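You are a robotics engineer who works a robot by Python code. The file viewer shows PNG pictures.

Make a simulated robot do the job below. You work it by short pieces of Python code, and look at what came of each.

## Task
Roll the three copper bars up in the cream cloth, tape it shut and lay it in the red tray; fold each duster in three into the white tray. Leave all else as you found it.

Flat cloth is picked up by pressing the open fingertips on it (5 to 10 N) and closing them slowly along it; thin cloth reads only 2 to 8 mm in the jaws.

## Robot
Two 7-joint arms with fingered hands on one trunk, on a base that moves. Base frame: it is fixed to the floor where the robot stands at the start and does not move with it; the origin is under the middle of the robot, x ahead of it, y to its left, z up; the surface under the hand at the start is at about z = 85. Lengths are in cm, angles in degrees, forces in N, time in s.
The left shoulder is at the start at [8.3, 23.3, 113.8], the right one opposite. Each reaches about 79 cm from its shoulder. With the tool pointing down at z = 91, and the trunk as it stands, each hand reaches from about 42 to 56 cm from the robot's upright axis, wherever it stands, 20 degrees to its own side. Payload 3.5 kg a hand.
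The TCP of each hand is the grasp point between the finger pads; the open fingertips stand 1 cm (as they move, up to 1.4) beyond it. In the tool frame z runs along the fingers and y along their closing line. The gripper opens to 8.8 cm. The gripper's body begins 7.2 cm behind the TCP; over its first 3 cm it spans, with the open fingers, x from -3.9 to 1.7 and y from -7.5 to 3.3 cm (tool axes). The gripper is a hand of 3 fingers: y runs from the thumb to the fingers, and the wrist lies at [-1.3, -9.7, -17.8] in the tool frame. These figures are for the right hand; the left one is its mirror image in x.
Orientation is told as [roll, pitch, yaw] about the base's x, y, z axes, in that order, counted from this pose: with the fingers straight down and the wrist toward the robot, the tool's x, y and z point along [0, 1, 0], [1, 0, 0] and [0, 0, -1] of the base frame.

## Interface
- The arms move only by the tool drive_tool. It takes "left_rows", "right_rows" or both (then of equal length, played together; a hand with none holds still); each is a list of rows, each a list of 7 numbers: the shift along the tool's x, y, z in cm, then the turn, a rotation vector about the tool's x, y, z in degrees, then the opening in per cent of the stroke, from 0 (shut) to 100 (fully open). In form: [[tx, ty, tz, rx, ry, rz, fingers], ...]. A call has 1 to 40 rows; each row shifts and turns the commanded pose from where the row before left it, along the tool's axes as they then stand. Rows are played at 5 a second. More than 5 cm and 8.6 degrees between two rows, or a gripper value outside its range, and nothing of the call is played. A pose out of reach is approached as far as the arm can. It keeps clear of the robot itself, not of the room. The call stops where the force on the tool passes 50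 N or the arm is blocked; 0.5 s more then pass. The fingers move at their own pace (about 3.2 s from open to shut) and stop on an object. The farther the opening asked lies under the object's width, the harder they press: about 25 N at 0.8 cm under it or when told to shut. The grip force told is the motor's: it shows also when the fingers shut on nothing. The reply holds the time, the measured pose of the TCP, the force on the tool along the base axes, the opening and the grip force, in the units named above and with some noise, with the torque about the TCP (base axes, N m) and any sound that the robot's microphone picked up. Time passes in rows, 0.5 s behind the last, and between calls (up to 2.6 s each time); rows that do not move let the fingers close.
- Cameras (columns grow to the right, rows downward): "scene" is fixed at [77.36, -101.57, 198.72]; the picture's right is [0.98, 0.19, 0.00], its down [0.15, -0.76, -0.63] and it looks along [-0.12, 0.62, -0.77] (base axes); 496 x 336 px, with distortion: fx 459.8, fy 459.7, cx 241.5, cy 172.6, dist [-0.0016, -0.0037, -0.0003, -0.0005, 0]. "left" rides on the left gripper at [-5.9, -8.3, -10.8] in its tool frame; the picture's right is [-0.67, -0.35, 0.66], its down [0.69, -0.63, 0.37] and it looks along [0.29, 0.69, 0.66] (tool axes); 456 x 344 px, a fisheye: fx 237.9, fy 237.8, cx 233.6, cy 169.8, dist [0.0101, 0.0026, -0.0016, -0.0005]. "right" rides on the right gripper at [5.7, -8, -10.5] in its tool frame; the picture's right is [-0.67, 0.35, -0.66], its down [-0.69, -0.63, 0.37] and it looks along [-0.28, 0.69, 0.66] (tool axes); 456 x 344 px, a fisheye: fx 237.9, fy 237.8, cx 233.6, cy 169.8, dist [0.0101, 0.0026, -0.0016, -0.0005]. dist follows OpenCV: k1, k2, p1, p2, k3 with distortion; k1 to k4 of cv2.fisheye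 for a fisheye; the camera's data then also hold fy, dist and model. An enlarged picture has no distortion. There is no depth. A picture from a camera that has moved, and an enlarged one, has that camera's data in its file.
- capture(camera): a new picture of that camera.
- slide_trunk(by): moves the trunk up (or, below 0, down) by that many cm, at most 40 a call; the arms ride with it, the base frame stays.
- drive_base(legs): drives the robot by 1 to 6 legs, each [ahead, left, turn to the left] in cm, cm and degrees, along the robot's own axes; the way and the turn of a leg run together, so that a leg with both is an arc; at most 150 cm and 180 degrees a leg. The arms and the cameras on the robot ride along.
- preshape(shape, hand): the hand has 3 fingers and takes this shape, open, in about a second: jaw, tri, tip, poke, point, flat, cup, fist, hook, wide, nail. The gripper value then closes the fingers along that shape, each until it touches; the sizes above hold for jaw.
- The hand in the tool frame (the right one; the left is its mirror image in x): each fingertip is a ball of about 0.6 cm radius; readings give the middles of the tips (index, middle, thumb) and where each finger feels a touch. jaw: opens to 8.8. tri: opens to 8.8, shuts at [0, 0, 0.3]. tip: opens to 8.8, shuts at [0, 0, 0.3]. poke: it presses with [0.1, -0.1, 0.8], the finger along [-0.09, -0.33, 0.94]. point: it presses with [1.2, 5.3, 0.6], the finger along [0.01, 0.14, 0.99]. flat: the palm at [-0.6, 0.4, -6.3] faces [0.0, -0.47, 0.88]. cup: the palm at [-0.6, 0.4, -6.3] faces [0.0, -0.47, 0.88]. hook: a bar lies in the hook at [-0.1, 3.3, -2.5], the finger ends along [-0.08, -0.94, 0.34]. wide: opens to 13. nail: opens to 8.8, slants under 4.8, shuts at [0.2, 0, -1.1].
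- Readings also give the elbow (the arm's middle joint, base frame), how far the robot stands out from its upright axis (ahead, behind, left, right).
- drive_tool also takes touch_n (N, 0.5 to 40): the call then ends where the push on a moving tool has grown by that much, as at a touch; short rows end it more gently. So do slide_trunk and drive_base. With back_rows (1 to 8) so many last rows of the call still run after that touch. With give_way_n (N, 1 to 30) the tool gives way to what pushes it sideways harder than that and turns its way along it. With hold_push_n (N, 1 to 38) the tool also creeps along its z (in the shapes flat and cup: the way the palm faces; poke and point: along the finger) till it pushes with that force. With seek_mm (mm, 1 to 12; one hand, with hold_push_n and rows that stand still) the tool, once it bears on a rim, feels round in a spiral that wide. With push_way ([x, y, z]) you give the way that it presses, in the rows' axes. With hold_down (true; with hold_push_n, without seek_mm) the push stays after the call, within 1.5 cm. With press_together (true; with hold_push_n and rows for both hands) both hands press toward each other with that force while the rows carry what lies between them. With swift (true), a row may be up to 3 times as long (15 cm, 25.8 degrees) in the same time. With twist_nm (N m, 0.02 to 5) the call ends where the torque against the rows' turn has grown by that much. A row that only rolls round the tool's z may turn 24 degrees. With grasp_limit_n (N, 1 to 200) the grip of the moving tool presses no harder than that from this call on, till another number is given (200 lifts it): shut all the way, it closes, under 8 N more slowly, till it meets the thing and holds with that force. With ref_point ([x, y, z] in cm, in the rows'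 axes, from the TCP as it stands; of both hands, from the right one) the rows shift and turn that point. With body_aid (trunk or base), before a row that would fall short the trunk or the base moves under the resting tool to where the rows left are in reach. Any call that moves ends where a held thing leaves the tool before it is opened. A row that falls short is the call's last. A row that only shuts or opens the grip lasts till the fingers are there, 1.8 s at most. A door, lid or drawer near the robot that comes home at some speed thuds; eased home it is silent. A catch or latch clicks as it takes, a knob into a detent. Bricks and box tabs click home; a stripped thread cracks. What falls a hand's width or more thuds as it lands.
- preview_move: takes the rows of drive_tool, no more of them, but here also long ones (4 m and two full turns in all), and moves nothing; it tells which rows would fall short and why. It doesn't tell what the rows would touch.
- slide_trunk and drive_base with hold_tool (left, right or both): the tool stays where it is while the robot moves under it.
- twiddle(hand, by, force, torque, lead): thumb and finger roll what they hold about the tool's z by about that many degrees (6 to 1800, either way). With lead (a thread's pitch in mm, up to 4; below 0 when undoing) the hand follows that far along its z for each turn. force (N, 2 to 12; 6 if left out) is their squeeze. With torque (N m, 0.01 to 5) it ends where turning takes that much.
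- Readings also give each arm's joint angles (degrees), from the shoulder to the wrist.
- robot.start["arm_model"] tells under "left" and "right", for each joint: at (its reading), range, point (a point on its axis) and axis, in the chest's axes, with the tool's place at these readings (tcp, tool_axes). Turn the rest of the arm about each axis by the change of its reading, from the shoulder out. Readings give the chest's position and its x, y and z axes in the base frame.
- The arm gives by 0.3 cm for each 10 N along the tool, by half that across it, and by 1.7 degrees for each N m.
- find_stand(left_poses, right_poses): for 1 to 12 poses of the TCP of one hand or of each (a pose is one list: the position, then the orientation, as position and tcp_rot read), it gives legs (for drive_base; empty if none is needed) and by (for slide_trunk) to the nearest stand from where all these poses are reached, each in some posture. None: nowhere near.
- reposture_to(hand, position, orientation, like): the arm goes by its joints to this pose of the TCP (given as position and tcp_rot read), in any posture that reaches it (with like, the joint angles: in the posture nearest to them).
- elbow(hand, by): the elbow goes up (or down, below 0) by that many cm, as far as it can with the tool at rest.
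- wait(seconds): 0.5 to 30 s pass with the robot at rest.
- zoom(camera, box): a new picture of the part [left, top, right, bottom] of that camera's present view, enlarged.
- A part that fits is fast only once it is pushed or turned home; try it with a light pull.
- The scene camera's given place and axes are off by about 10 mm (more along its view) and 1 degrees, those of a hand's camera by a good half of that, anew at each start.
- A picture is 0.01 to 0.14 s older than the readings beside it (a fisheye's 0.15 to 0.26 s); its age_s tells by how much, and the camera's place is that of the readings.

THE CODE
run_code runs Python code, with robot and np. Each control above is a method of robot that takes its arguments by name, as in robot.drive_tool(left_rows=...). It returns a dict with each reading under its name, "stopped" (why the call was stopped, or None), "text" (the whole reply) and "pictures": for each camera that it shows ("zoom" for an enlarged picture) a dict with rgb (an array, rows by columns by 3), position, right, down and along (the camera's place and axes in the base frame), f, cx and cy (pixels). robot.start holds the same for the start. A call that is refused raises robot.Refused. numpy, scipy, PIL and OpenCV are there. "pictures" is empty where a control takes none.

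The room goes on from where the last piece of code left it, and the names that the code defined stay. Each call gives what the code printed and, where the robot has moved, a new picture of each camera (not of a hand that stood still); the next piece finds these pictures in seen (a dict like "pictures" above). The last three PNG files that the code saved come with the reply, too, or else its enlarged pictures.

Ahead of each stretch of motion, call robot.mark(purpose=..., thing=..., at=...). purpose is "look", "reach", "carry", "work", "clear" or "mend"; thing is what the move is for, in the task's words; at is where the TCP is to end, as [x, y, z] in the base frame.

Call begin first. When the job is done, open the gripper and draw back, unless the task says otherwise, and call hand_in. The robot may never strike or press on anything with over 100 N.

Request:
begin()

```text
The code runs in /workdir/runs/start0.
time: 0.0
left_position: [53.49, 11.53, 113.26]
left_tcp_rot: [0.0, 0.1, 0.0]
left_ft_force: [0.0, 0.0, 0.0]
left_torque: [0.0, 0.0, 0.0]
left_opening: 8.76
left_grip_force: 0.1
left_shape: jaw
left_fingertips: [[-0.5, 4.92, 0.16], [0.81, 5.04, 0.24], [-0.04, -4.99, 0.05]]
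left_joint angles: [100.9, 56.2, -53.0, 104.3, 112.7, -120.1, 107.3]
left_elbow: [33.9, 37.9, 120.8]
right_position: [46.35, -31.58, 108.41]
right_tcp_rot: [-0.1, -0.1, 0.1]
right_ft_force: [0.0, 0.0, 0.0]
right_torque: [0.0, 0.0, 0.0]
right_opening: 8.76
right_grip_force: 0.0
right_shape: jaw
right_fingertips: [[0.39, 4.86, 0.22], [-0.9, 5.05, 0.26], [-0.05, -5.0, 0.13]]
right_joint angles: [68.1, 99.2, -34.7, 124.2, -121.7, 89.6, -156.8]
right_elbow: [15.7, -51.9, 120.3]
trunk travel left (down, up): [-20.2, 25.2]
robot x, y, heading: [-0.16, -0.06, 0.1]
stands out: [60.0, 23.0, 45.0, 59.0]
chest position: [2.43, -0.09, 112.42]
chest axes: [[0.9853, 0.0001, -0.171], [0.0, 1.0, 0.0008], [0.171, -0.0008, 0.9853]]
at 0 s; pictures: scene, right, left
```

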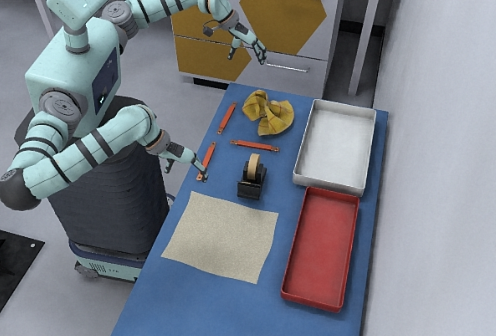

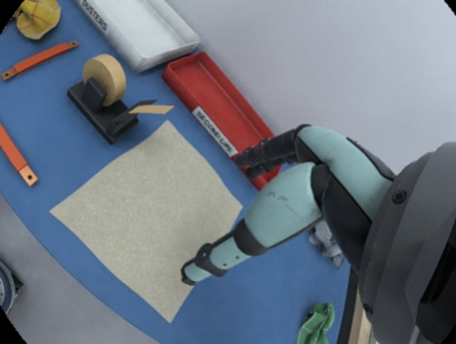

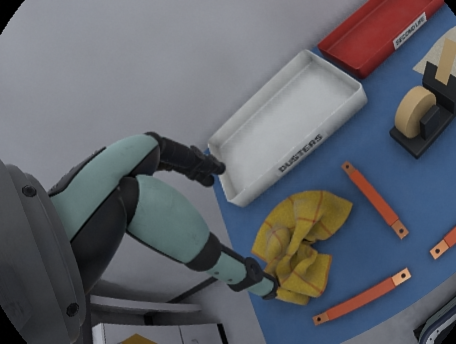

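```python
import numpy as np, json
from PIL import Image
print(robot.start.keys())
for k,v in robot.start['pictures'].items():
    print(k, {a:(b if a!='rgb' else b.shape) for a,b in v.items()})
print(robot.start['arm_model'])
r=robot.zoom(camera='scene', box=[170,70,400,226])
r=robot.zoom(camera='scene', box=[130,160,390,336])
r=robot.zoom(camera='right', box=[228,172,456,344])
```

```text
dict_keys(['stopped', 'text', 'time', 'left_position', 'left_tcp_rot', 'left_ft_force', 'left_torque', 'left_opening', 'left_grip_force', 'left_shape', 'left_fingertips', 'left_joint angles', 'left_elbow', 'right_position', 'right_tcp_rot', 'right_ft_force', 'right_torque', 'right_opening', 'right_grip_force', 'right_shape', 'right_fingertips', 'right_joint angles', 'right_elbow', 'trunk travel left (down, up)', 'robot x, y, heading', 'stands out', 'chest position', 'chest axes', 'pictures', 'arm_model'])
scene {'position': array([  77.36, -101.57,  198.72]), 'right': array([0.9809, 0.1943, 0.    ]), 'down': array([ 0.1505, -0.7596, -0.6327]), 'along': array([-0.1229,  0.6206, -0.7744]), 'f': 459.8, 'cx': 241.5, 'cy': 172.6, 'fy': 459.7, 'dist': array([-0.0016, -0.0037, -0.0003, -0.0005,  0.    ]), 'model': 'radial', 'age_s': 0.092, 'rgb': (336, 496, 3)}
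right {'position': array([ 38.37, -25.79, 118.9 ]), 'right': array([ 0.3485, -0.6684,  0.6571]), 'down': array([-0.6274, -0.6872, -0.3663]), 'along': array([ 0.6963, -0.2846, -0.6589]), 'f': 237.9, 'cx': 233.6, 'cy': 169.8, 'fy': 237.8, 'dist': array([ 0.0101,  0.0026, -0.0016, -0.0005]), 'model': 'fisheye', 'age_s': 0.217, 'rgb': (344, 456, 3)}
left {'position': array([ 45.2 ,   5.58, 124.11]), 'right': array([-0.3486, -0.6699, -0.6555]), 'down': array([-0.6304,  0.6851, -0.3649]), 'along': array([ 0.6935,  0.286 , -0.6612]), 'f': 237.9, 'cx': 233.6, 'cy': 169.8, 'fy': 237.8, 'dist': array([ 0.0101,  0.0026, -0.0016, -0.0005]), 'model': 'fisheye', 'age_s': 0.163, 'rgb': (344, 456, 3)}
{'left': {'at': [100.85, 56.25, -53.05, 104.33, 112.67, -120.08, 107.34], 'range': [[-66.0, 170.0], [-23.0, 147.0], [-147.0, 147.0], [2.0, 144.0], [-164.0, 164.0], [-164.0, 164.0], [-172.0, 172.0]], 'point': [[3.62, 17.39, 0.06], [5.57, 23.43, 2.32], [12.45, 28.48, 5.29], [29.6, 37.96, 13.57], [33.65, 30.65, 18.27], [37.13, 12.98, 25.6], [41.15, 12.98, 21.85]], 'axis': [[0.0008, -0.9556, -0.2948], [-0.1914, -0.2895, 0.9379], [-0.7616, -0.5589, -0.3279], [0.5251, -0.2358, -0.8177], [-0.1794, 0.9086, -0.3772], [-0.9297, 0.2577, -0.2632], [-0.731, 0.0006, 0.6824]], 'slides': [False, False, False, False, False, False, False], 'tcp': [49.75, 11.7, 9.77], 'tool_axes': [[-0.0002, 1.0, -0.0011], [0.9849, 0.0004, 0.1731], [0.1731, -0.0011, -0.9849]]}, 'right': {'at': [68.14, 99.15, -34.66, 124.15, -121.65, 89.62, -156.78], 'range': [[-66.0, 170.0], [-23.0, 147.0], [-147.0, 147.0], [2.0, 144.0], [-164.0, 164.0], [-164.0, 164.0], [-172.0, 172.0]], 'point': [[3.62, -17.21, 0.09], [5.46, -23.58, 1.29], [6.62, -32.27, 3.5], [11.73, -51.83, 10.11], [18.98, -46.99, 14.11], [30.88, -32.64, 19.62], [34.91,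 -32.65, 15.88]], 'axis': [[-0.0011, -0.9551, 0.2962], [-0.3695, -0.2749, -0.8876], [0.1289, -0.9612, 0.244], [-0.5468, 0.1364, 0.8261], [0.6123, 0.7381, 0.2834], [0.1338, 0.7943, -0.5927], [0.7331, -0.0013, -0.6802]], 'slides': [False, False, False, False, False, False, False], 'tcp': [43.55, -31.41, 3.82], 'tool_axes': [[-0.0009, 1.0, -0.0028], [0.9844, 0.0014, 0.1761], [0.1761, -0.0026, -0.9844]]}}
at 0 s; pictures: 002_zoom.png, 003_zoom.png, 004_zoom.png
```

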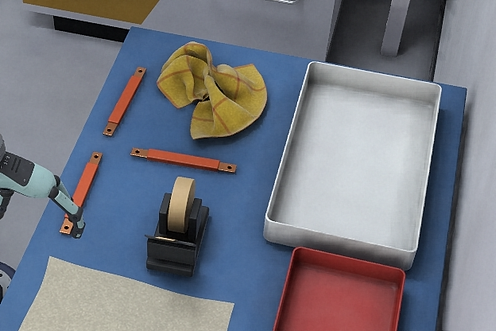

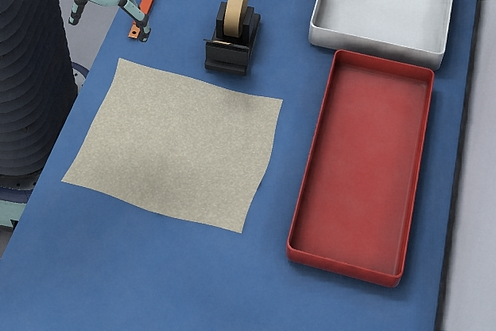

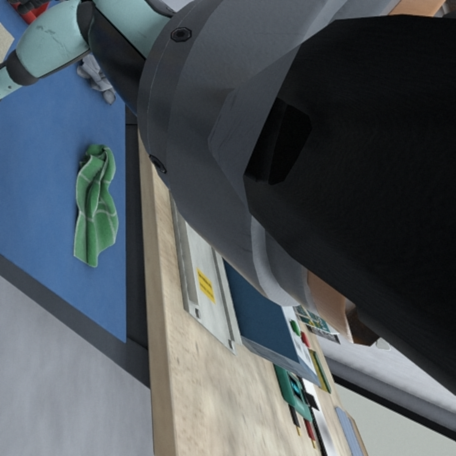

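```python
r=robot.zoom(camera='right', box=[280,284,360,344])
r=robot.zoom(camera='right', box=[285,205,365,275])
r=robot.zoom(camera='right', box=[50,40,190,150])
```

```text
at 0 s; pictures: 005_zoom.png, 006_zoom.png, 007_zoom.png
```

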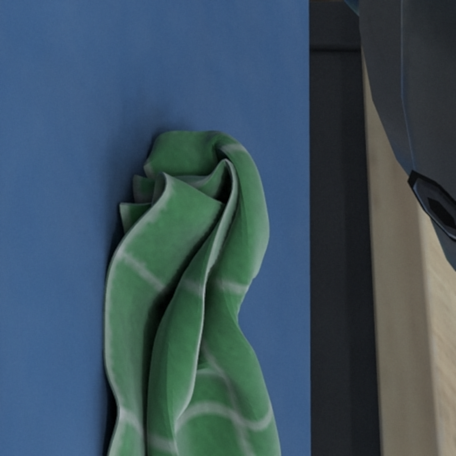

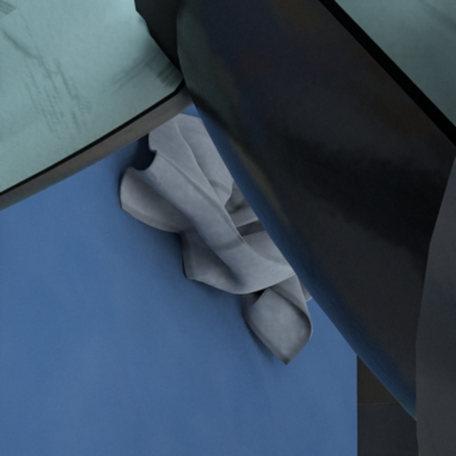

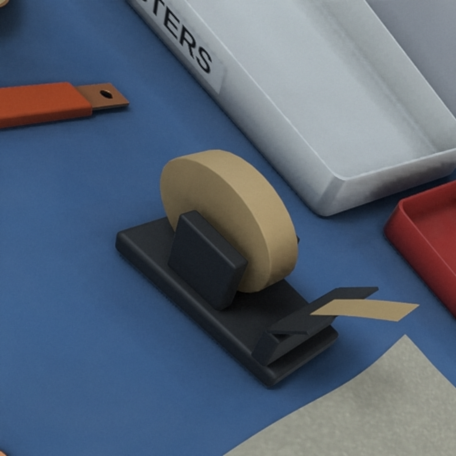

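```python
r=robot.zoom(camera='left', box=[235,180,375,310])
r=robot.zoom(camera='left', box=[356,0,456,170])
r=robot.zoom(camera='right', box=[150,50,290,190])
```

```text
at 0 s; pictures: 008_zoom.png, 009_zoom.png, 010_zoom.png
```

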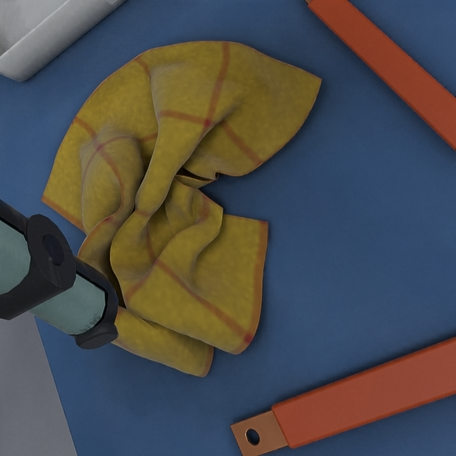

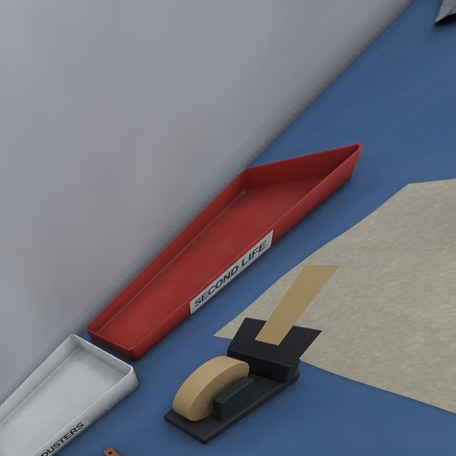

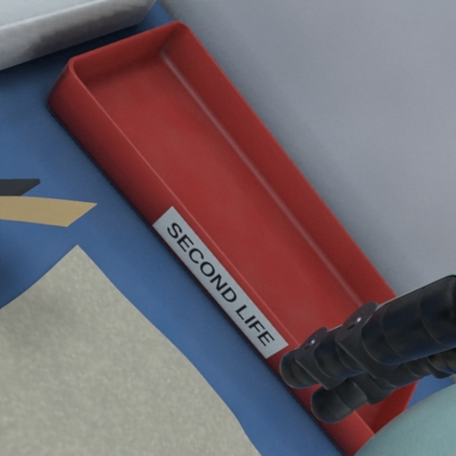

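```python
import numpy as np, cv2
from PIL import Image, ImageDraw
from scipy.spatial.transform import Rotation as Rot
np.set_printoptions(precision=2, suppress=True, linewidth=160)
def _K(p): return np.array([[p['f'],0,p['cx']],[0,p.get('fy',p['f']),p['cy']],[0,0,1.]])
def proj(p,P):
    P=np.asarray(P,float); sh=P.shape[:-1]; P=P.reshape(-1,3)
    R=np.array([p['right'],p['down'],p['along']]); Q=(P-p['position'])@R.T
    m=p.get('model'); d=p.get('dist')
    if m=='fisheye':
        r=np.hypot(Q[:,0],Q[:,1]); th=np.arctan2(r,Q[:,2])
        td=th*(1+d[0]*th**2+d[1]*th**4+d[2]*th**6+d[3]*th**8)
        s=td/np.maximum(r,1e-9); x=Q[:,0]*s; y=Q[:,1]*s
        bad=th>1.5
    else:
        z=np.maximum(Q[:,2],1e-6); x=Q[:,0]/z; y=Q[:,1]/z; bad=Q[:,2]<=0
        if d is not None and m=='radial':
            r2=x*x+y*y; k=1+d[0]*r2+d[1]*r2**2+d[4]*r2**3
            x,y=x*k+2*d[2]*x*y+d[3]*(r2+2*x*x), y*k+d[2]*(r2+2*y*y)+2*d[3]*x*y
            bad|=r2>2
    u=p['f']*x+p['cx']; v=p.get('fy',p['f'])*y+p['cy']
    u[bad]=-1e4; v[bad]=-1e4
    return np.stack([u,v],-1).reshape(sh+(2,))
def ray(p,uv):
    uv=np.array(uv,float).reshape(1,1,2); m=p.get('model')
    if m=='fisheye':
        d=p['dist']; x=(uv[0,0,0]-p['cx'])/p['f']; y=(uv[0,0,1]-p['cy'])/p['fy']; td=np.hypot(x,y); th=td
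        for i in range(20): th=td/(1+d[0]*th**2+d[1]*th**4+d[2]*th**6+d[3]*th**8)
        q=np.array([x/max(td,1e-9)*np.sin(th),y/max(td,1e-9)*np.sin(th),np.cos(th)])
    elif m=='radial':
        n=cv2.undistortPoints(uv,_K(p),np.array(p['dist']))[0,0]; q=np.array([n[0],n[1],1])
    else:
        q=np.array([(uv[0,0,0]-p['cx'])/p['f'],(uv[0,0,1]-p['cy'])/p.get('fy',p['f']),1])
    w=q[0]*p['right']+q[1]*p['down']+q[2]*p['along']; return w/np.linalg.norm(w)
def onz(p,uv,z=85.):
    w=ray(p,uv); t=(z-p['position'][2])/w[2]; return p['position']+t*w
def tri(*obs):
    A=np.zeros((3,3)); b=np.zeros(3)
    for p,uv in obs:
        w=ray(p,uv); M=np.eye(3)-np.outer(w,w); A+=M; b+=M@p['position']
    X=np.linalg.solve(A,b)
    err=[np.linalg.norm(np.cross(X-p['position'],ray(p,uv))) for p,uv in obs]
    return X,np.array(err)
def ortho(pics,xr,yr,z=85.,s=8,name=None,grid=5):
    # picture: up = +x (ahead), left = +y
    if isinstance(pics,dict): pics=[pics]
    H=int((xr[1]-xr[0])*s); W=int((yr[1]-yr[0])*s)
    X=xr[1]-(np.arange(H)+.5)/s; Y=yr[1]-(np.arange(W)+.5)/s
    G=np.stack([np.repeat(X[:,None],W,1),np.repeat(Y[None,:],H,0),np.full((H,W),z)],-1)
    out=np.zeros((H,W,3),np.uint8)
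    for p in pics:
        uv=proj(p,G).astype(np.float32); h,w=p['rgb'].shape[:2]
        im=cv2.remap(np.ascontiguousarray(p['rgb']),uv[...,0],uv[...,1],cv2.INTER_CUBIC)
        ok=(uv[...,0]>=0)&(uv[...,0]<=w-1)&(uv[...,1]>=0)&(uv[...,1]<=h-1)
        out[ok]=im[ok]
    raw=out.copy()
    if name:
        I=Image.fromarray(out).convert('RGBA'); L=Image.new('RGBA',I.size,(0,0,0,0)); D=ImageDraw.Draw(L)
        if grid:
            for x in np.arange(np.ceil(xr[0]/grid)*grid,xr[1],grid):
                v=(xr[1]-x)*s; D.line([(0,v),(W,v)],fill=(255,255,255,60)); D.text((1,v-10),'%g'%x,fill=(255,255,0,255))
            for y in np.arange(np.ceil(yr[0]/grid)*grid,yr[1],grid):
                u=(yr[1]-y)*s; D.line([(u,0),(u,H)],fill=(255,255,255,60)); D.text((u+2,1),'%g'%y,fill=(0,255,255,255))
        Image.alpha_composite(I,L).convert('RGB').save(name)
    return raw
def Z(cam,box): return robot.zoom(camera=cam,box=[int(b) for b in box])['pictures']['zoom']
S0=robot.start['pictures']
z=Z('scene',[170,70,400,226]); print({a:(b if a!='rgb' else b.shape) for a,b in z.items()})
ortho(S0['scene'],(20,100),(-75,50),s=8,name='o_scene.png')
ortho(S0['right'],(20,100),(-110,30),s=7,name='o_right.png')
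ortho(S0['left'],(20,100),(-75,50),s=8,name='o_left.png')
```

```text
{'position': array([  77.36, -101.57,  198.72]), 'right': array([0.98, 0.19, 0.  ]), 'down': array([ 0.15, -0.76, -0.63]), 'along': array([-0.12,  0.62, -0.77]), 'f': 973.7, 'cx': 155.5, 'cy': 217.3, 'age_s': 0.092, 'rgb': (331, 496, 3)}
at 0 s; pictures: o_scene.png, o_right.png, o_left.png
```

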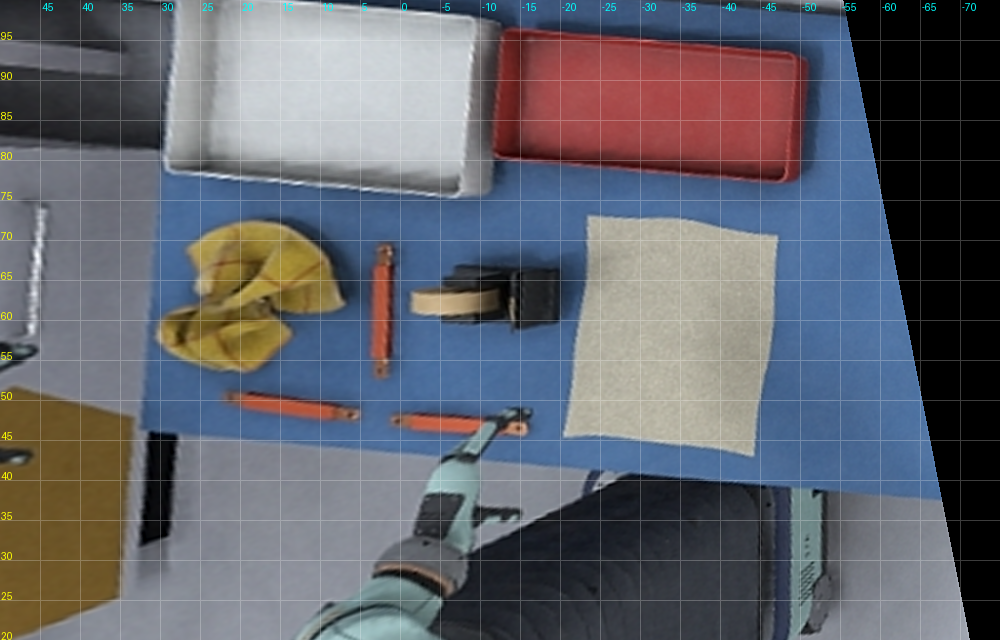

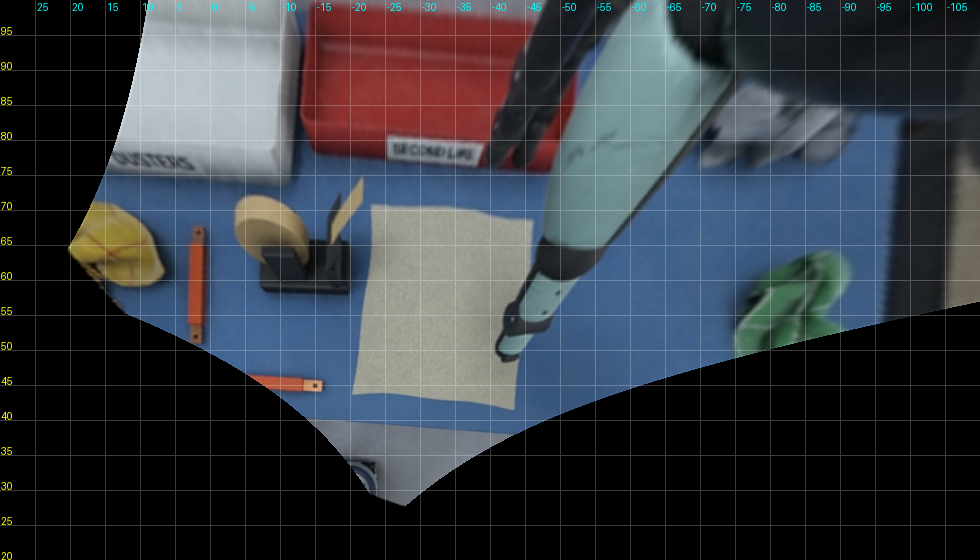

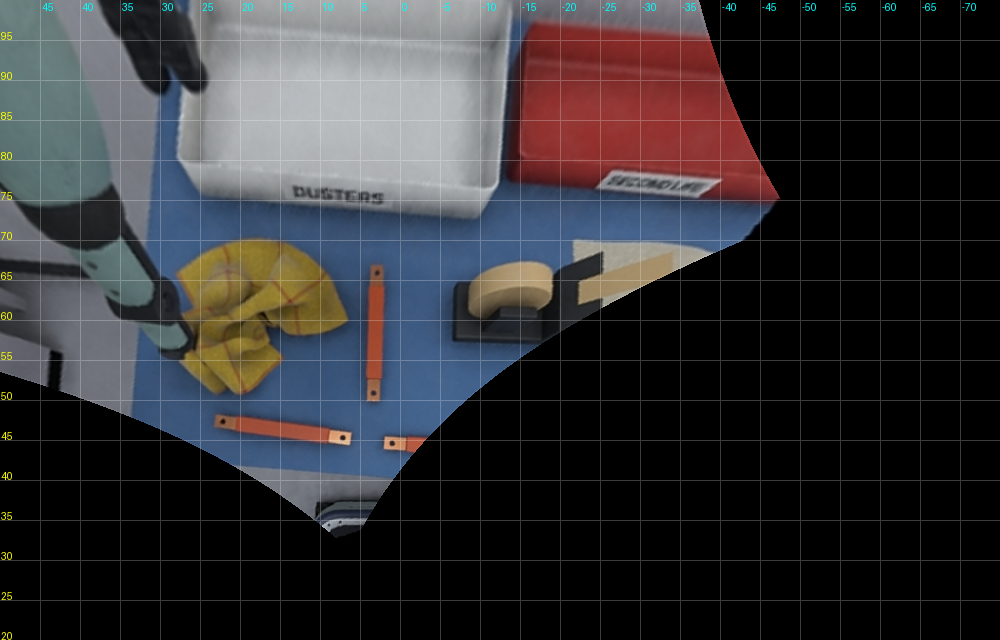

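```python
def save(p,name,scale=1):
    im=Image.fromarray(p['rgb'] if isinstance(p,dict) else p)
    if scale!=1: im=im.resize((int(im.width*scale),int(im.height*scale)),Image.BICUBIC)
    im.save(name)
zs_disp=Z('scene',[212,148,295,204]); save(zs_disp,'a.png',2)
zs_rh=Z('scene',[150,135,233,191]); save(zs_rh,'b.png',2)
zs_lh=Z('scene',[200,15,283,71]); save(zs_lh,'c.png',2)
```

```text
at 0 s; pictures: a.png, b.png, c.png
```

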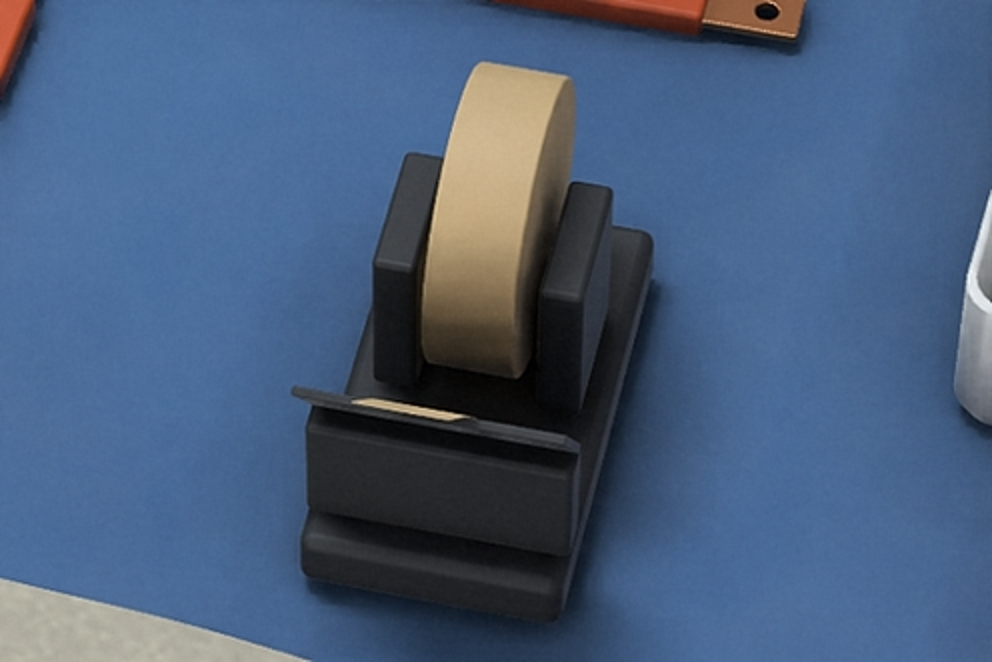

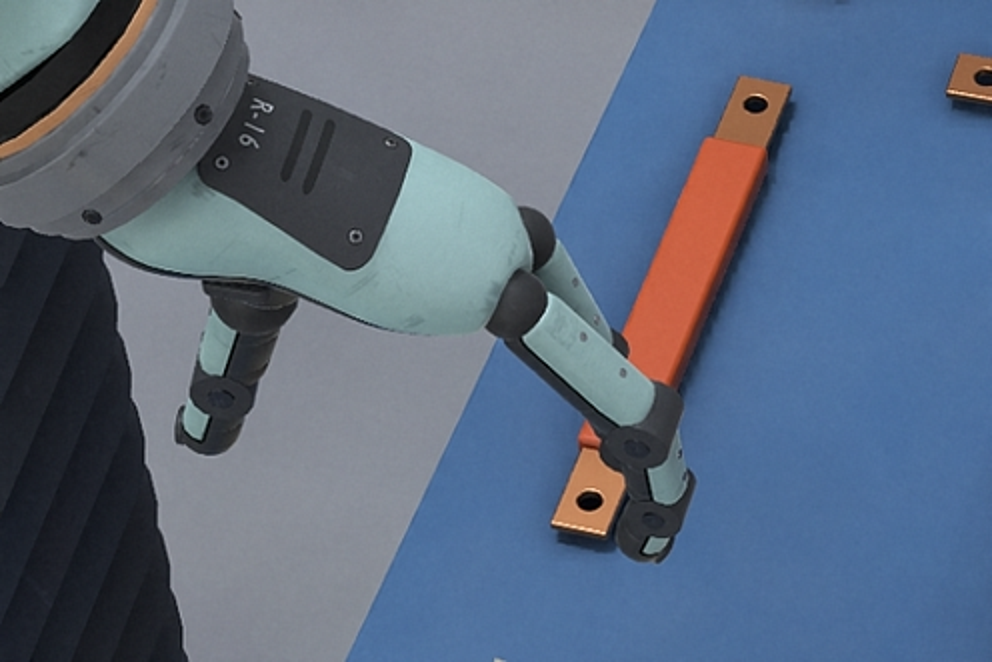

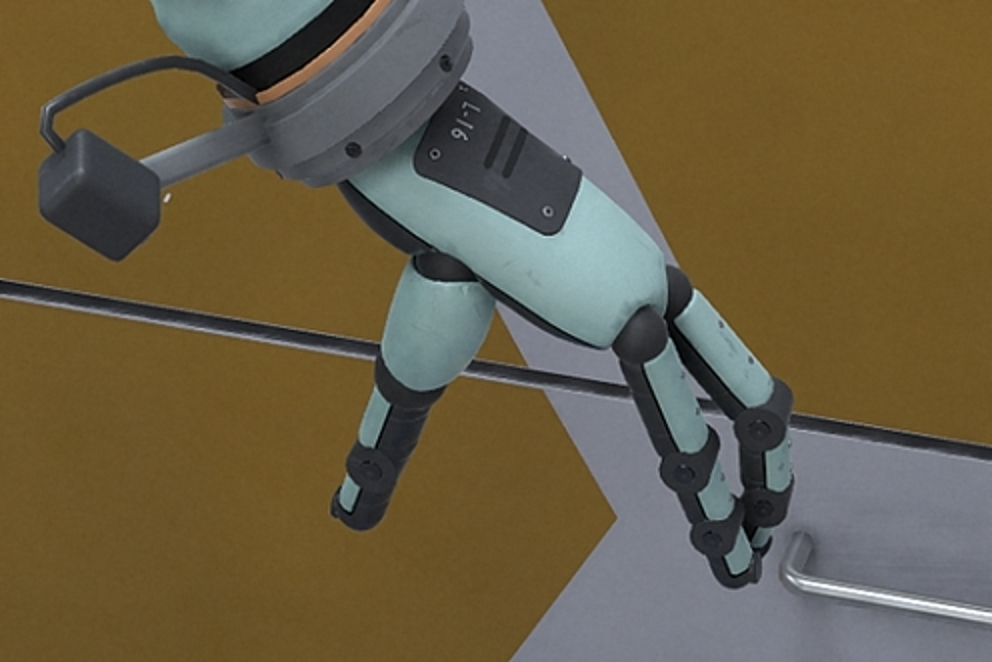

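```python
import time
def tiles(cam,pic,xr,yr,z=85.,n=3.0):
    # zoomed tiles that cover the region
    G=np.array([[x,y,z] for x in np.linspace(*xr,15) for y in np.linspace(*yr,15)])
    uv=proj(pic,G); h,w=pic['rgb'].shape[:2]
    ok=(uv[:,0]>-30)&(uv[:,0]<w+30)&(uv[:,1]>-30)&(uv[:,1]<h+30); uv=uv[ok]
    u0,v0=np.clip(uv.min(0)-3,0,[w,h]); u1,v1=np.clip(uv.max(0)+3,0,[w,h])
    tw,th=(w/n,h/n) if cam=='scene' else (w/n,w/n)
    nu=max(1,int(np.ceil((u1-u0-tw)/(tw*.8)))+1); nv=max(1,int(np.ceil((v1-v0-th)/(th*.8)))+1)
    out=[]
    for a in (np.linspace(u0,u1-tw,nu) if nu>1 else [np.clip((u0+u1-tw)/2,0,w-tw)]):
        for b in (np.linspace(v0,v1-th,nv) if nv>1 else [np.clip((v0+v1-th)/2,0,h-th)]):
            out.append(Z(cam,[a,b,a+tw,b+th]))
    return out
t=time.time()
Ts=tiles('scene',S0['scene'],(40,78),(-50,32),n=4); print(len(Ts),time.time()-t)
Tr=tiles('right',S0['right'],(40,78),(-50,10),n=3); print(len(Tr),time.time()-t)
Tl=tiles('left',S0['left'],(40,78),(-30,32),n=3); print(len(Tl),time.time()-t)
os_=ortho(Ts,(40,78),(-50,32),s=16,name='a.png',z=85.)
or_=ortho(Tr,(40,78),(-50,32),s=16,name='b.png',z=85.)
ol_=ortho(Tl,(40,78),(-50,32),s=16,name='c.png',z=85.)
```

```text
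8 4.305995464324951
6 8.694474220275879
6 13.066014766693115
at 0 s; pictures: a.png, b.png, c.png
```

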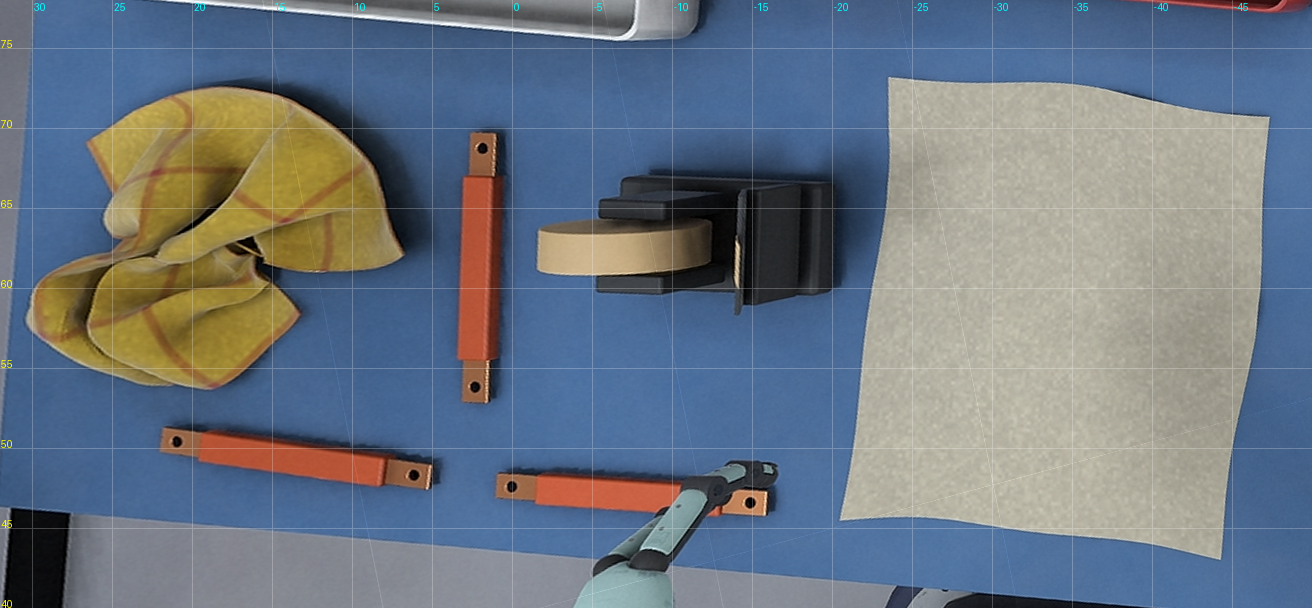

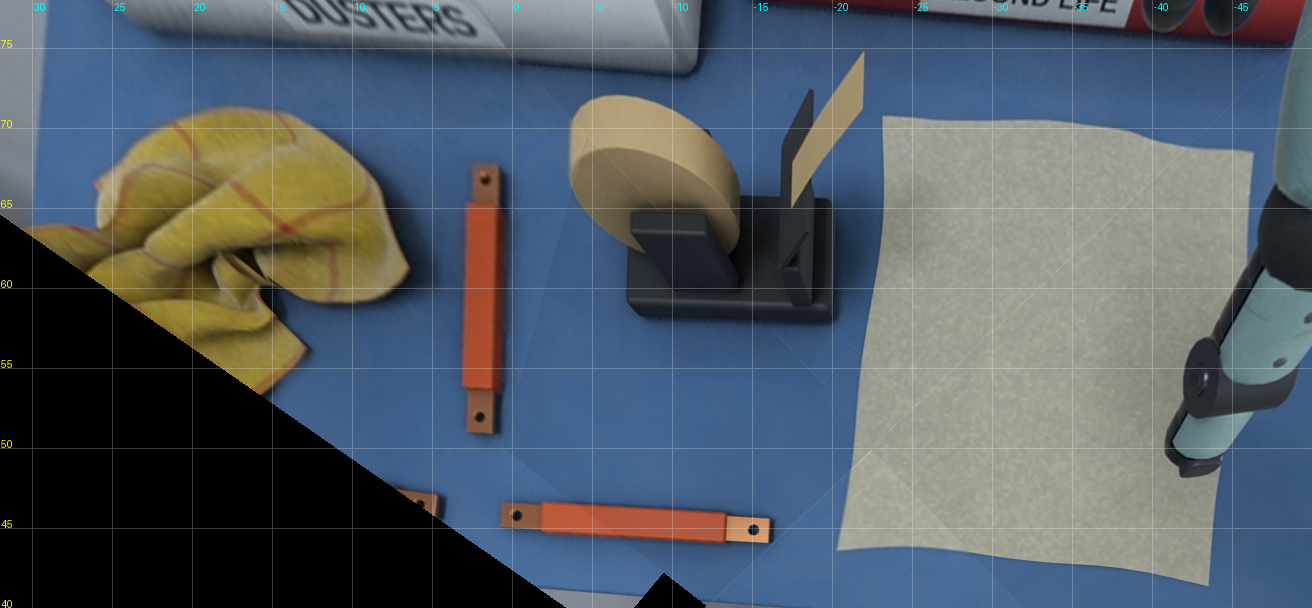

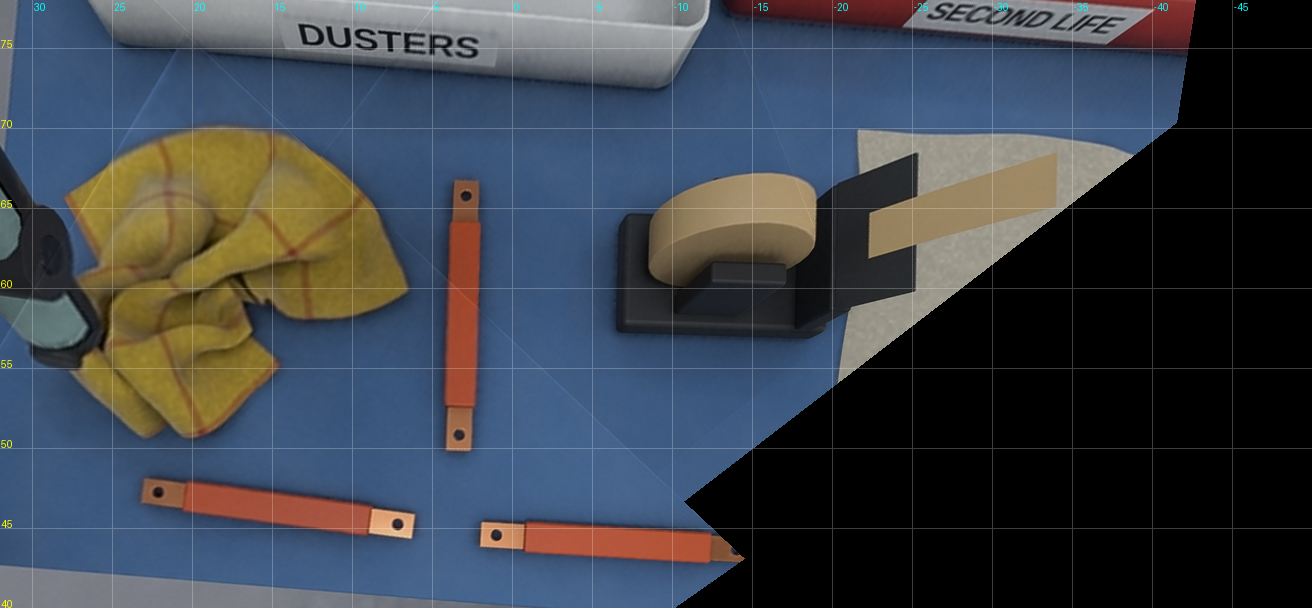

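```python
R0=np.array([[0,1,0],[1,0,0],[0,0,-1.]]).T
def rpy2R(r): return Rot.from_euler('xyz',r,degrees=True).as_matrix()@R0
def R2rpy(R): return Rot.from_matrix(R@R0.T).as_euler('xyz',degrees=True)
def tipsW(st,h):
    R=rpy2R(st[h+'_tcp_rot']); return np.array(st[h+'_position'])+np.array(st[h+'_fingertips'])@R.T
def overlay(p,pts,rad=0.6,scale=2,col=(255,0,0)):
    im=Image.fromarray(p['rgb']).resize((p['rgb'].shape[1]*scale,p['rgb'].shape[0]*scale),Image.BICUBIC); D=ImageDraw.Draw(im)
    for P in pts:
        u,v=(proj(p,P)+.5)*scale; r=rad*p['f']/np.linalg.norm(P-p['position'])*scale
        D.ellipse([u-r,v-r,u+r,v+r],outline=col); D.point([u,v],fill=col)
    return im
def hcat(ims,name):
    ims=[Image.fromarray(i) if isinstance(i,np.ndarray) else i for i in ims]
    W=sum(i.width for i in ims); H=max(i.height for i in ims); o=Image.new('RGB',(W,H)); x=0
    for i in ims: o.paste(i,(x,0)); x+=i.width
    o.save(name)
st=robot.start
zf={}
for h in ['right','left']:
    T=tipsW(st,h); uv=proj(S0[h],T); print(h,T,uv)
    c=(uv[0]+uv[1])/2
    zf[h,'f']=Z(h,[c[0]-38,c[1]-38,c[0]+38,c[1]+38]); c=uv[2]
    zf[h,'t']=Z(h,[c[0]-38,c[1]-38,c[0]+38,c[1]+38])
hcat([overlay(zf[h,k],tipsW(st,h),scale=1) for h in ['right'] for k in 'ft'],'a.png')
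hcat([overlay(zf[h,k],tipsW(st,h),scale=1) for h in ['left'] for k in 'ft'],'b.png')
hcat([overlay(zs_rh,tipsW(st,'right'),scale=1),overlay(zs_lh,tipsW(st,'left'),scale=1)],'c.png')
```

```text
right [[ 51.21 -31.18 108.2 ]
 [ 51.4  -32.47 108.16]
 [ 41.35 -31.64 108.27]] [[247.78 163.97]
 [259.21 174.38]
 [192.79 290.88]]
left [[ 58.41  11.03 113.09]
 [ 58.53  12.34 113.01]
 [ 48.5   11.49 113.22]] [[219.97 162.24]
 [209.27 173.36]
 [273.06 285.29]]
at 0 s; pictures: a.png, b.png, c.png
```

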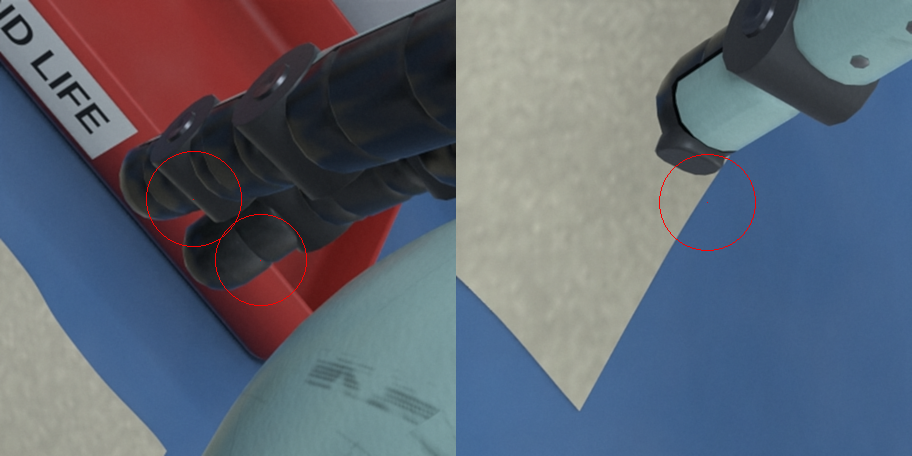

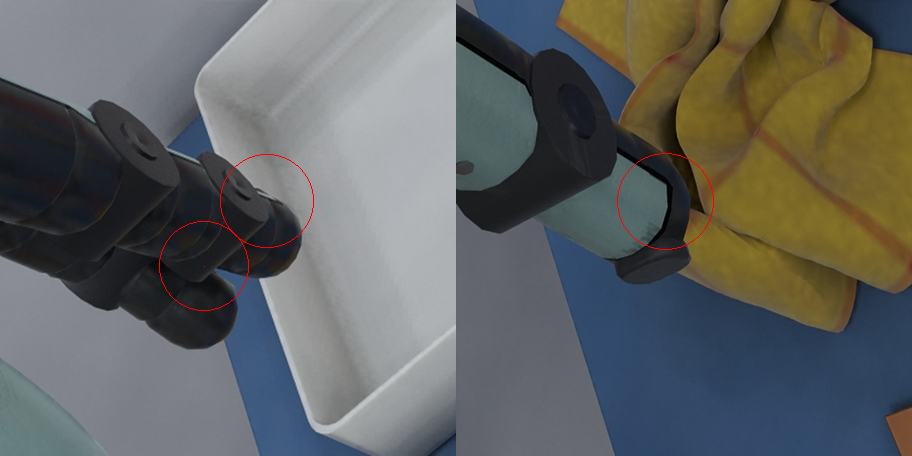

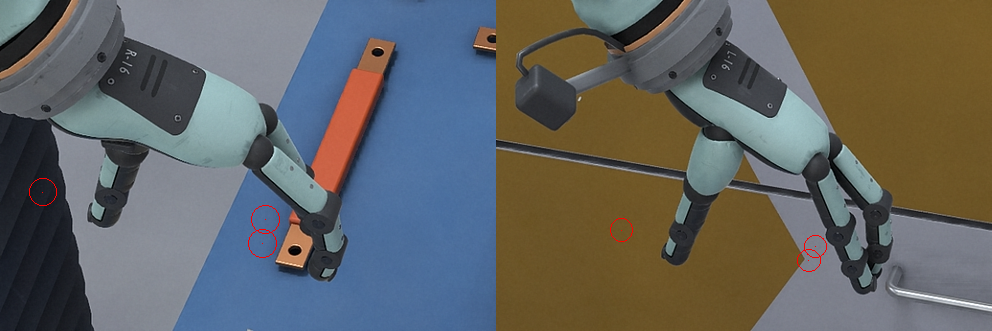

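```python
from scipy.optimize import least_squares
def o2w(u,v,x1=78,y1=32,s=16,z=85.): return np.array([x1-v/s,y1-u/s,z])
pts={'Af':dict(scene=(482,148),right=(485,179),left=(466,196)),
'An':dict(scene=(475,387),right=(479,417),left=(459,435)),
'Bl':dict(scene=(177,441),left=(158,492)),
'Br':dict(scene=(413,475),right=(420,504),left=(398,524)),
'Cl':dict(scene=(512,486),right=(517,516),left=(496,535)),
'Cr':dict(scene=(750,502),right=(753,529)),
'cFL':dict(scene=(889,77),right=(883,115),left=(858,129)),
'cFR':dict(scene=(1270,117),right=(1253,152)),
'cNL':dict(scene=(840,520),right=(837,550)),
'cNR':dict(scene=(1221,559),right=(1208,586)),
'tTF':dict(right=(864,51),left=(1056,152)),
'tTN':dict(right=(863,108),left=(1056,206)),
'tBF':dict(right=(792,162),left=(869,213)),
'tBN':dict(right=(791,208),left=(869,258)),
'y1':dict(scene=(404,255),right=(409,268),left=(408,289)),
'y2':dict(scene=(300,313),right=(310,350),left=(278,366)),
'y3':dict(scene=(87,143),left=(65,198))}
def unit(v): v=np.asarray(v,float); return v/np.linalg.norm(v)
def camR(p): return np.array([p['right'],p['down'],p['along']]).T
# observations: (camera, nominal position, frame for the correction, nominal ray, point name or fixed point, sigma rad)
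OBS=[]
FR={'scene':np.eye(3),'right':rpy2R(st['right_tcp_rot']),'left':rpy2R(st['left_tcp_rot'])}
for n,d in pts.items():
    for c,uv in d.items():
        P=o2w(*uv); dist=np.linalg.norm(P-S0[c]['position'])
        OBS.append((c,S0[c]['position'],FR[c],unit(P-S0[c]['position']),n,(0.06 if n[0]!='y' else .15)/dist))
TR,TL=tipsW(st,'right'),tipsW(st,'left')
for c,p,uv,P,sg in [('right',zf['right','f'],(160,180),TR[0],.08),('right',zf['right','f'],(224,249),TR[1],.08),('right',zf['right','t'],(244,125),TR[2],.15),
  ('left',zf['left','f'],(260,237),TL[0],.08),('left',zf['left','f'],(196,308),TL[1],.08),('left',zf['left','t'],(192,232),TL[2],.15),
  ('scene',zs_rh,(104,213),TR[2],.12),('scene',zs_rh,(323,266),TR[1],.12),('scene',zs_lh,(180,251),TL[2],.12),('scene',zs_lh,(367,280),TL[0],.12)]:
    OBS.append((c,p['position'],FR[c],ray(p,uv),P,sg/np.linalg.norm(P-p['position'])))
CAMS=['scene','right','left']
def solve_ba(OBS,init,zcon=[],verbose=True):
    names=list(init)
    def res(x):
        C={c:x[6*i:6*i+6] for i,c in enumerate(CAMS)}; P={n:x[18+3*i:21+3*i] for i,n in enumerate(names)}
        r=[]
        for c,pos,F,w,n,sg in OBS:
            X=P[n] if isinstance(n,str) else n
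            w2=Rot.from_rotvec(F@C[c][3:]).apply(w); d=unit(X-(pos+F@C[c][:3]))
            r+=list(np.cross(w2,d)/sg)
        for c in CAMS:
            k=1 if c=='scene' else .6
            r+=list(C[c][:3]/(1.0*k))+list(C[c][3:]/np.radians(1*k))
        for g,zv,sg in zcon:
            zs=np.array([P[n][2] for n in g]); r+=list((zs-(zs.mean() if zv is None else zv))/sg)
        return np.array(r)
    x0=np.concatenate([np.zeros(18)]+[init[n] for n in names])
    s=least_squares(res,x0,loss='soft_l1',f_scale=2)
    C={c:s.x[6*i:6*i+6] for i,c in enumerate(CAMS)}; P={n:s.x[18+3*i:21+3*i] for i,n in enumerate(names)}
    if verbose:
        print('rms',np.sqrt(np.mean(s.fun**2)))
        for c in CAMS: print(c,C[c][:3],np.degrees(C[c][3:]))
    return C,P
init={n:o2w(*list(d.values())[0]) for n,d in pts.items()}
CAL,PP=solve_ba(OBS,init,[(['Af','An','Bl','Br','Cl','Cr'],None,.03),(['cFL','cFR','cNL','cNR'],None,.05)])
for n in PP: print(n,PP[n])
```

```text
rms 0.37480683092207273
scene [-1.52  0.25  0.88] [-0.07  0.33  0.44]
right [ 0.13 -1.02 -1.32] [ 0.46 -0.1   0.01]
left [-0.48 -0.13 -0.46] [-0.26 -0.55  0.09]
Af [65.77  2.01 85.7 ]
An [50.82  2.46 85.7 ]
Bl [47.29 21.09 85.7 ]
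Br [45.3   6.27 85.71]
Cl [44.59  0.15 85.69]
Cr [ 43.74 -14.81  85.7 ]
cFL [ 70.39 -23.03  85.13]
cFR [ 68.07 -46.9   85.11]
cNL [ 42.48 -20.05  85.14]
cNR [ 40.18 -44.03  85.14]
tTF [ 61.61 -23.16  97.27]
tTN [ 59.21 -23.12  97.3 ]
tBF [ 61.65 -18.82  91.81]
tBN [ 59.25 -18.78  91.86]
y1 [59.31  5.57 87.1 ]
y2 [55.28 13.8  85.2 ]
y3 [65.84 27.19 85.2 ]
at 0 s; pictures: none, as the robot has not moved
```

```python
ST=dict(robot.start)
def fix(p,cam,stt=None):
    stt=stt or ST
    F=np.eye(3) if cam=='scene' else rpy2R(stt[cam+'_tcp_rot'])
    q=dict(p); Rm=Rot.from_rotvec(F@CAL[cam][3:]).as_matrix()
    q['position']=np.array(p['position'])+F@CAL[cam][:3]
    for k in ['right','down','along']: q[k]=Rm@np.array(p[k])
    q['raw']=p; q['F']=F; q['cam']=cam
    return q
def ZF(cam,box): return fix(Z(cam,box),cam)
a=Z('scene',[0,60,250,310]); save(a,'a.png',2)
a=Z('scene',[210,100,293,156]); save(a,'b.png',2)
for poses in [[[45,-25,86,0,0,0],[68,-25,86,0,0,0]], [[85,-30,90,0,0,0]], [[85,-30,90,0,-25,0]],[[85,-30,90,0,-25,0],[45,-25,86,0,0,0]]]:
    r=robot.find_stand(right_poses=poses); print(poses, r['text'])
```

```text
[[45, -25, 86, 0, 0, 0], [68, -25, 86, 0, 0, 0]] legs: []
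by: -10.0
[[85, -30, 90, 0, 0, 0]] legs: [[22.5, 0.0, 0.0]]
by: 0.0
[[85, -30, 90, 0, -25, 0]] legs: [[15.0, -7.5, 0.0]]
by: 0.0
[[85, -30, 90, 0, -25, 0], [45, -25, 86, 0, 0, 0]] legs: [[15.0, 15.0, 0.0]]
by: -20.0
at 0 s; pictures: scene, a.png, b.png
```

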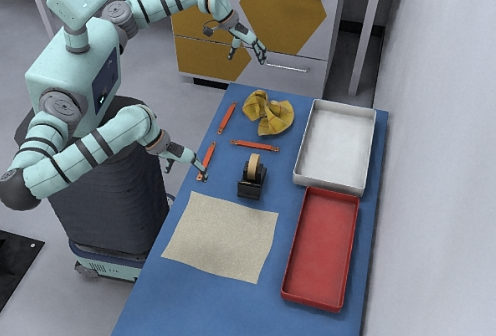

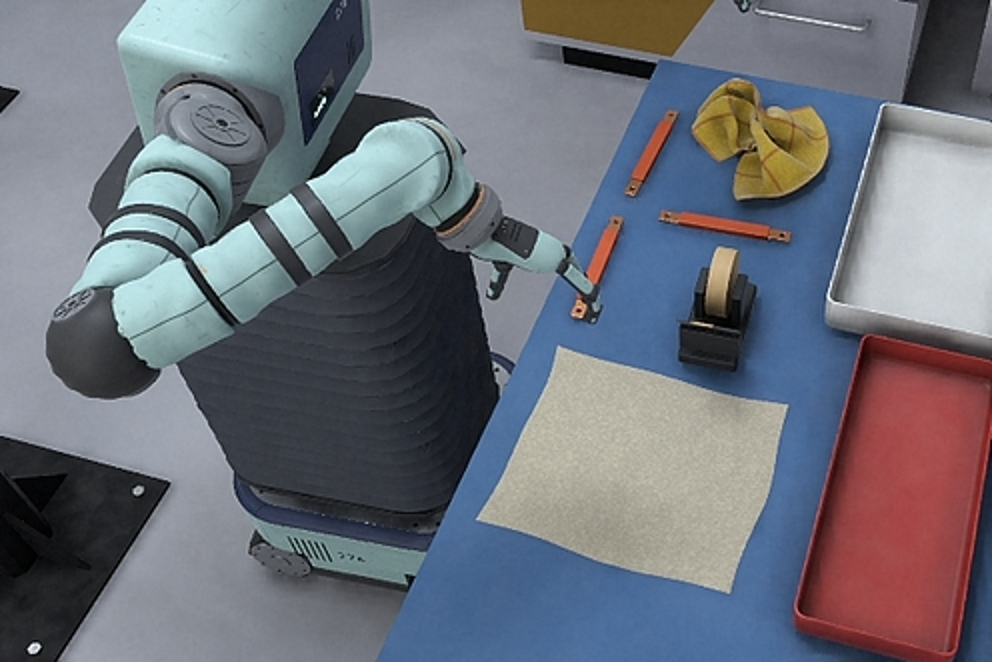

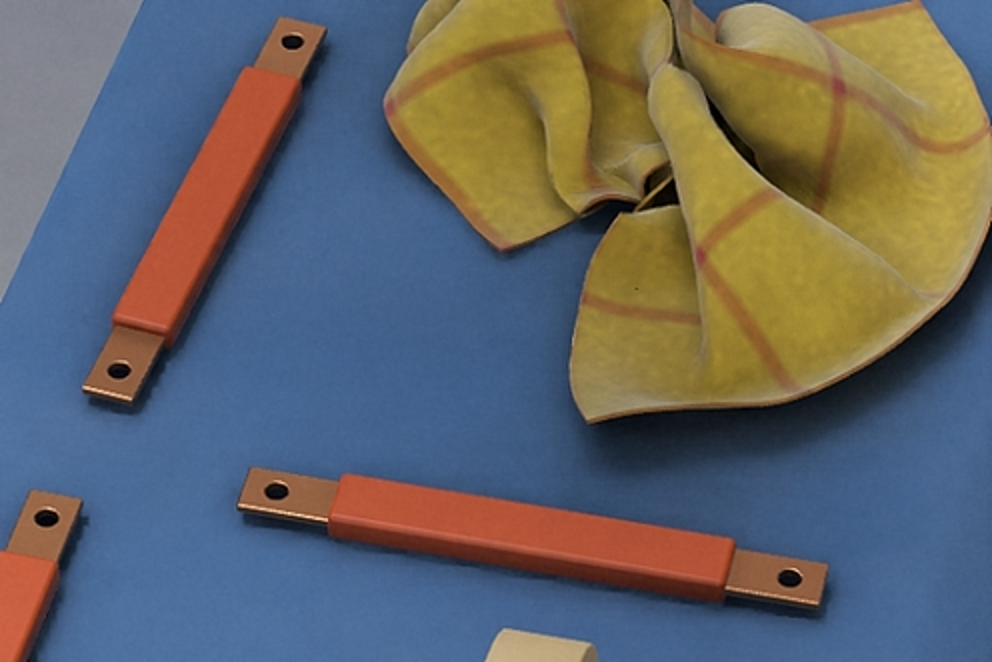

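```python
SC=fix(S0['scene'],'scene'); RC0=fix(S0['right'],'right'); LC0=fix(S0['left'],'left')
zb=ZF('scene',[0,60,250,310]); print(zb['rgb'].shape)
def ony(p,uv,y):
    w=ray(p,uv); t=(y-p['position'][1])/w[1]; return p['position']+t*w
for uv in [(435,112),(472,262),(485,330),(497,395),(515,365),(90,205),(180,368),(232,470),(250,548),(440,535),(413,585)]:
    print(uv,[ony(zb,np.array(uv)/2,y) for y in (-20,0,20)])
print('stand',[onz(zb,np.array(uv)/2,0) for uv in [(0,437),(168,482),(60,660)]])
print('table edge',[onz(zb,np.array(uv)/2,85) for uv in [(658,60),(510,380),(380,660)]])
Ts2=[fix(t,'scene') for t in tiles('scene',S0['scene'],(72,102),(-52,32),n=4)]
Tsf=[fix(t,'scene') for t in Ts]
ortho(Ts2+Tsf,(36,102),(-55,35),s=12,name='a.png',z=85.)
z1=ZF('scene',[210,100,293,156])
print('bar A top',[onz(z1,np.array(uv)/2,86) for uv in [(345,474),(736,538),(727,585),(330,520)]])
print('bar A side bottom',[onz(z1,np.array(uv)/2,85) for uv in [(723,603),(328,537)]])
```

```text
(331, 496, 3)
(435, 112) [array([ 33.46, -20.  , 120.14]), array([ 23.04,   0.  , 100.6 ]), array([12.61, 20.  , 81.05])]
(472, 262) [array([ 33.87, -20.  ,  98.11]), array([23.54,  0.  , 73.15]), array([13.22, 20.  , 48.19])]
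(485, 330) [array([ 33.61, -20.  ,  85.76]), array([23.22,  0.  , 57.76]), array([12.84, 20.  , 29.76])]
(497, 395) [array([ 33.27, -20.  ,  72.16]), array([22.8 ,  0.  , 40.81]), array([12.32, 20.  ,  9.47])]
(515, 365) [array([ 36.55, -20.  ,  79.52]), array([26.89,  0.  , 49.99]), array([17.22, 20.  , 20.45])]
(90, 205) [array([-12.55, -20.  ,  97.66]), array([-34.29,   0.  ,  72.59]), array([-56.02,  20.  ,  47.52])]
(180, 368) [array([-12.78, -20.  ,  65.44]), array([-34.58,   0.  ,  32.45]), array([-56.38,  20.  ,  -0.55])]
(232, 470) [array([-13.78, -20.  ,  38.49]), array([-35.82,   0.  ,  -1.14]), array([-57.86,  20.  , -40.77])]
(250, 548) [array([-19.23, -20.  ,  11.06]), array([-42.61,   0.  , -35.31]), array([-65.99,  20.  , -81.68])]
(440, 535) [array([ 18.28, -20.  ,  29.6 ]), array([  4.12,   0.  , -12.21]), array([-10.04,  20.  , -54.02])]
(413, 585) [array([  9.85, -20.  ,   8.81]), array([ -6.38,   0.  , -38.12]), array([-22.61,  20.  , -85.04])]
stand [array([-82.8 ,  -2.63,   0.  ]), array([-45.94,  -5.43,   0.  ]), array([-47.7 , -41.48,   0.  ])]
table edge [array([42.78, 32.89, 85.  ]), array([ 38.4 , -25.88,  85.  ]), array([ 35.76, -60.69,  85.  ])]
bar A top [array([52.7 ,  3.16, 86.  ]), array([64.1,  2.9, 86. ]), array([64.14,  1.08, 86.  ]), array([52.65,  1.32, 86.  ])]
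bar A side bottom [array([64.03,  1.28, 85.  ]), array([52.53,  1.56, 85.  ])]
at 0 s; pictures: a.png
```

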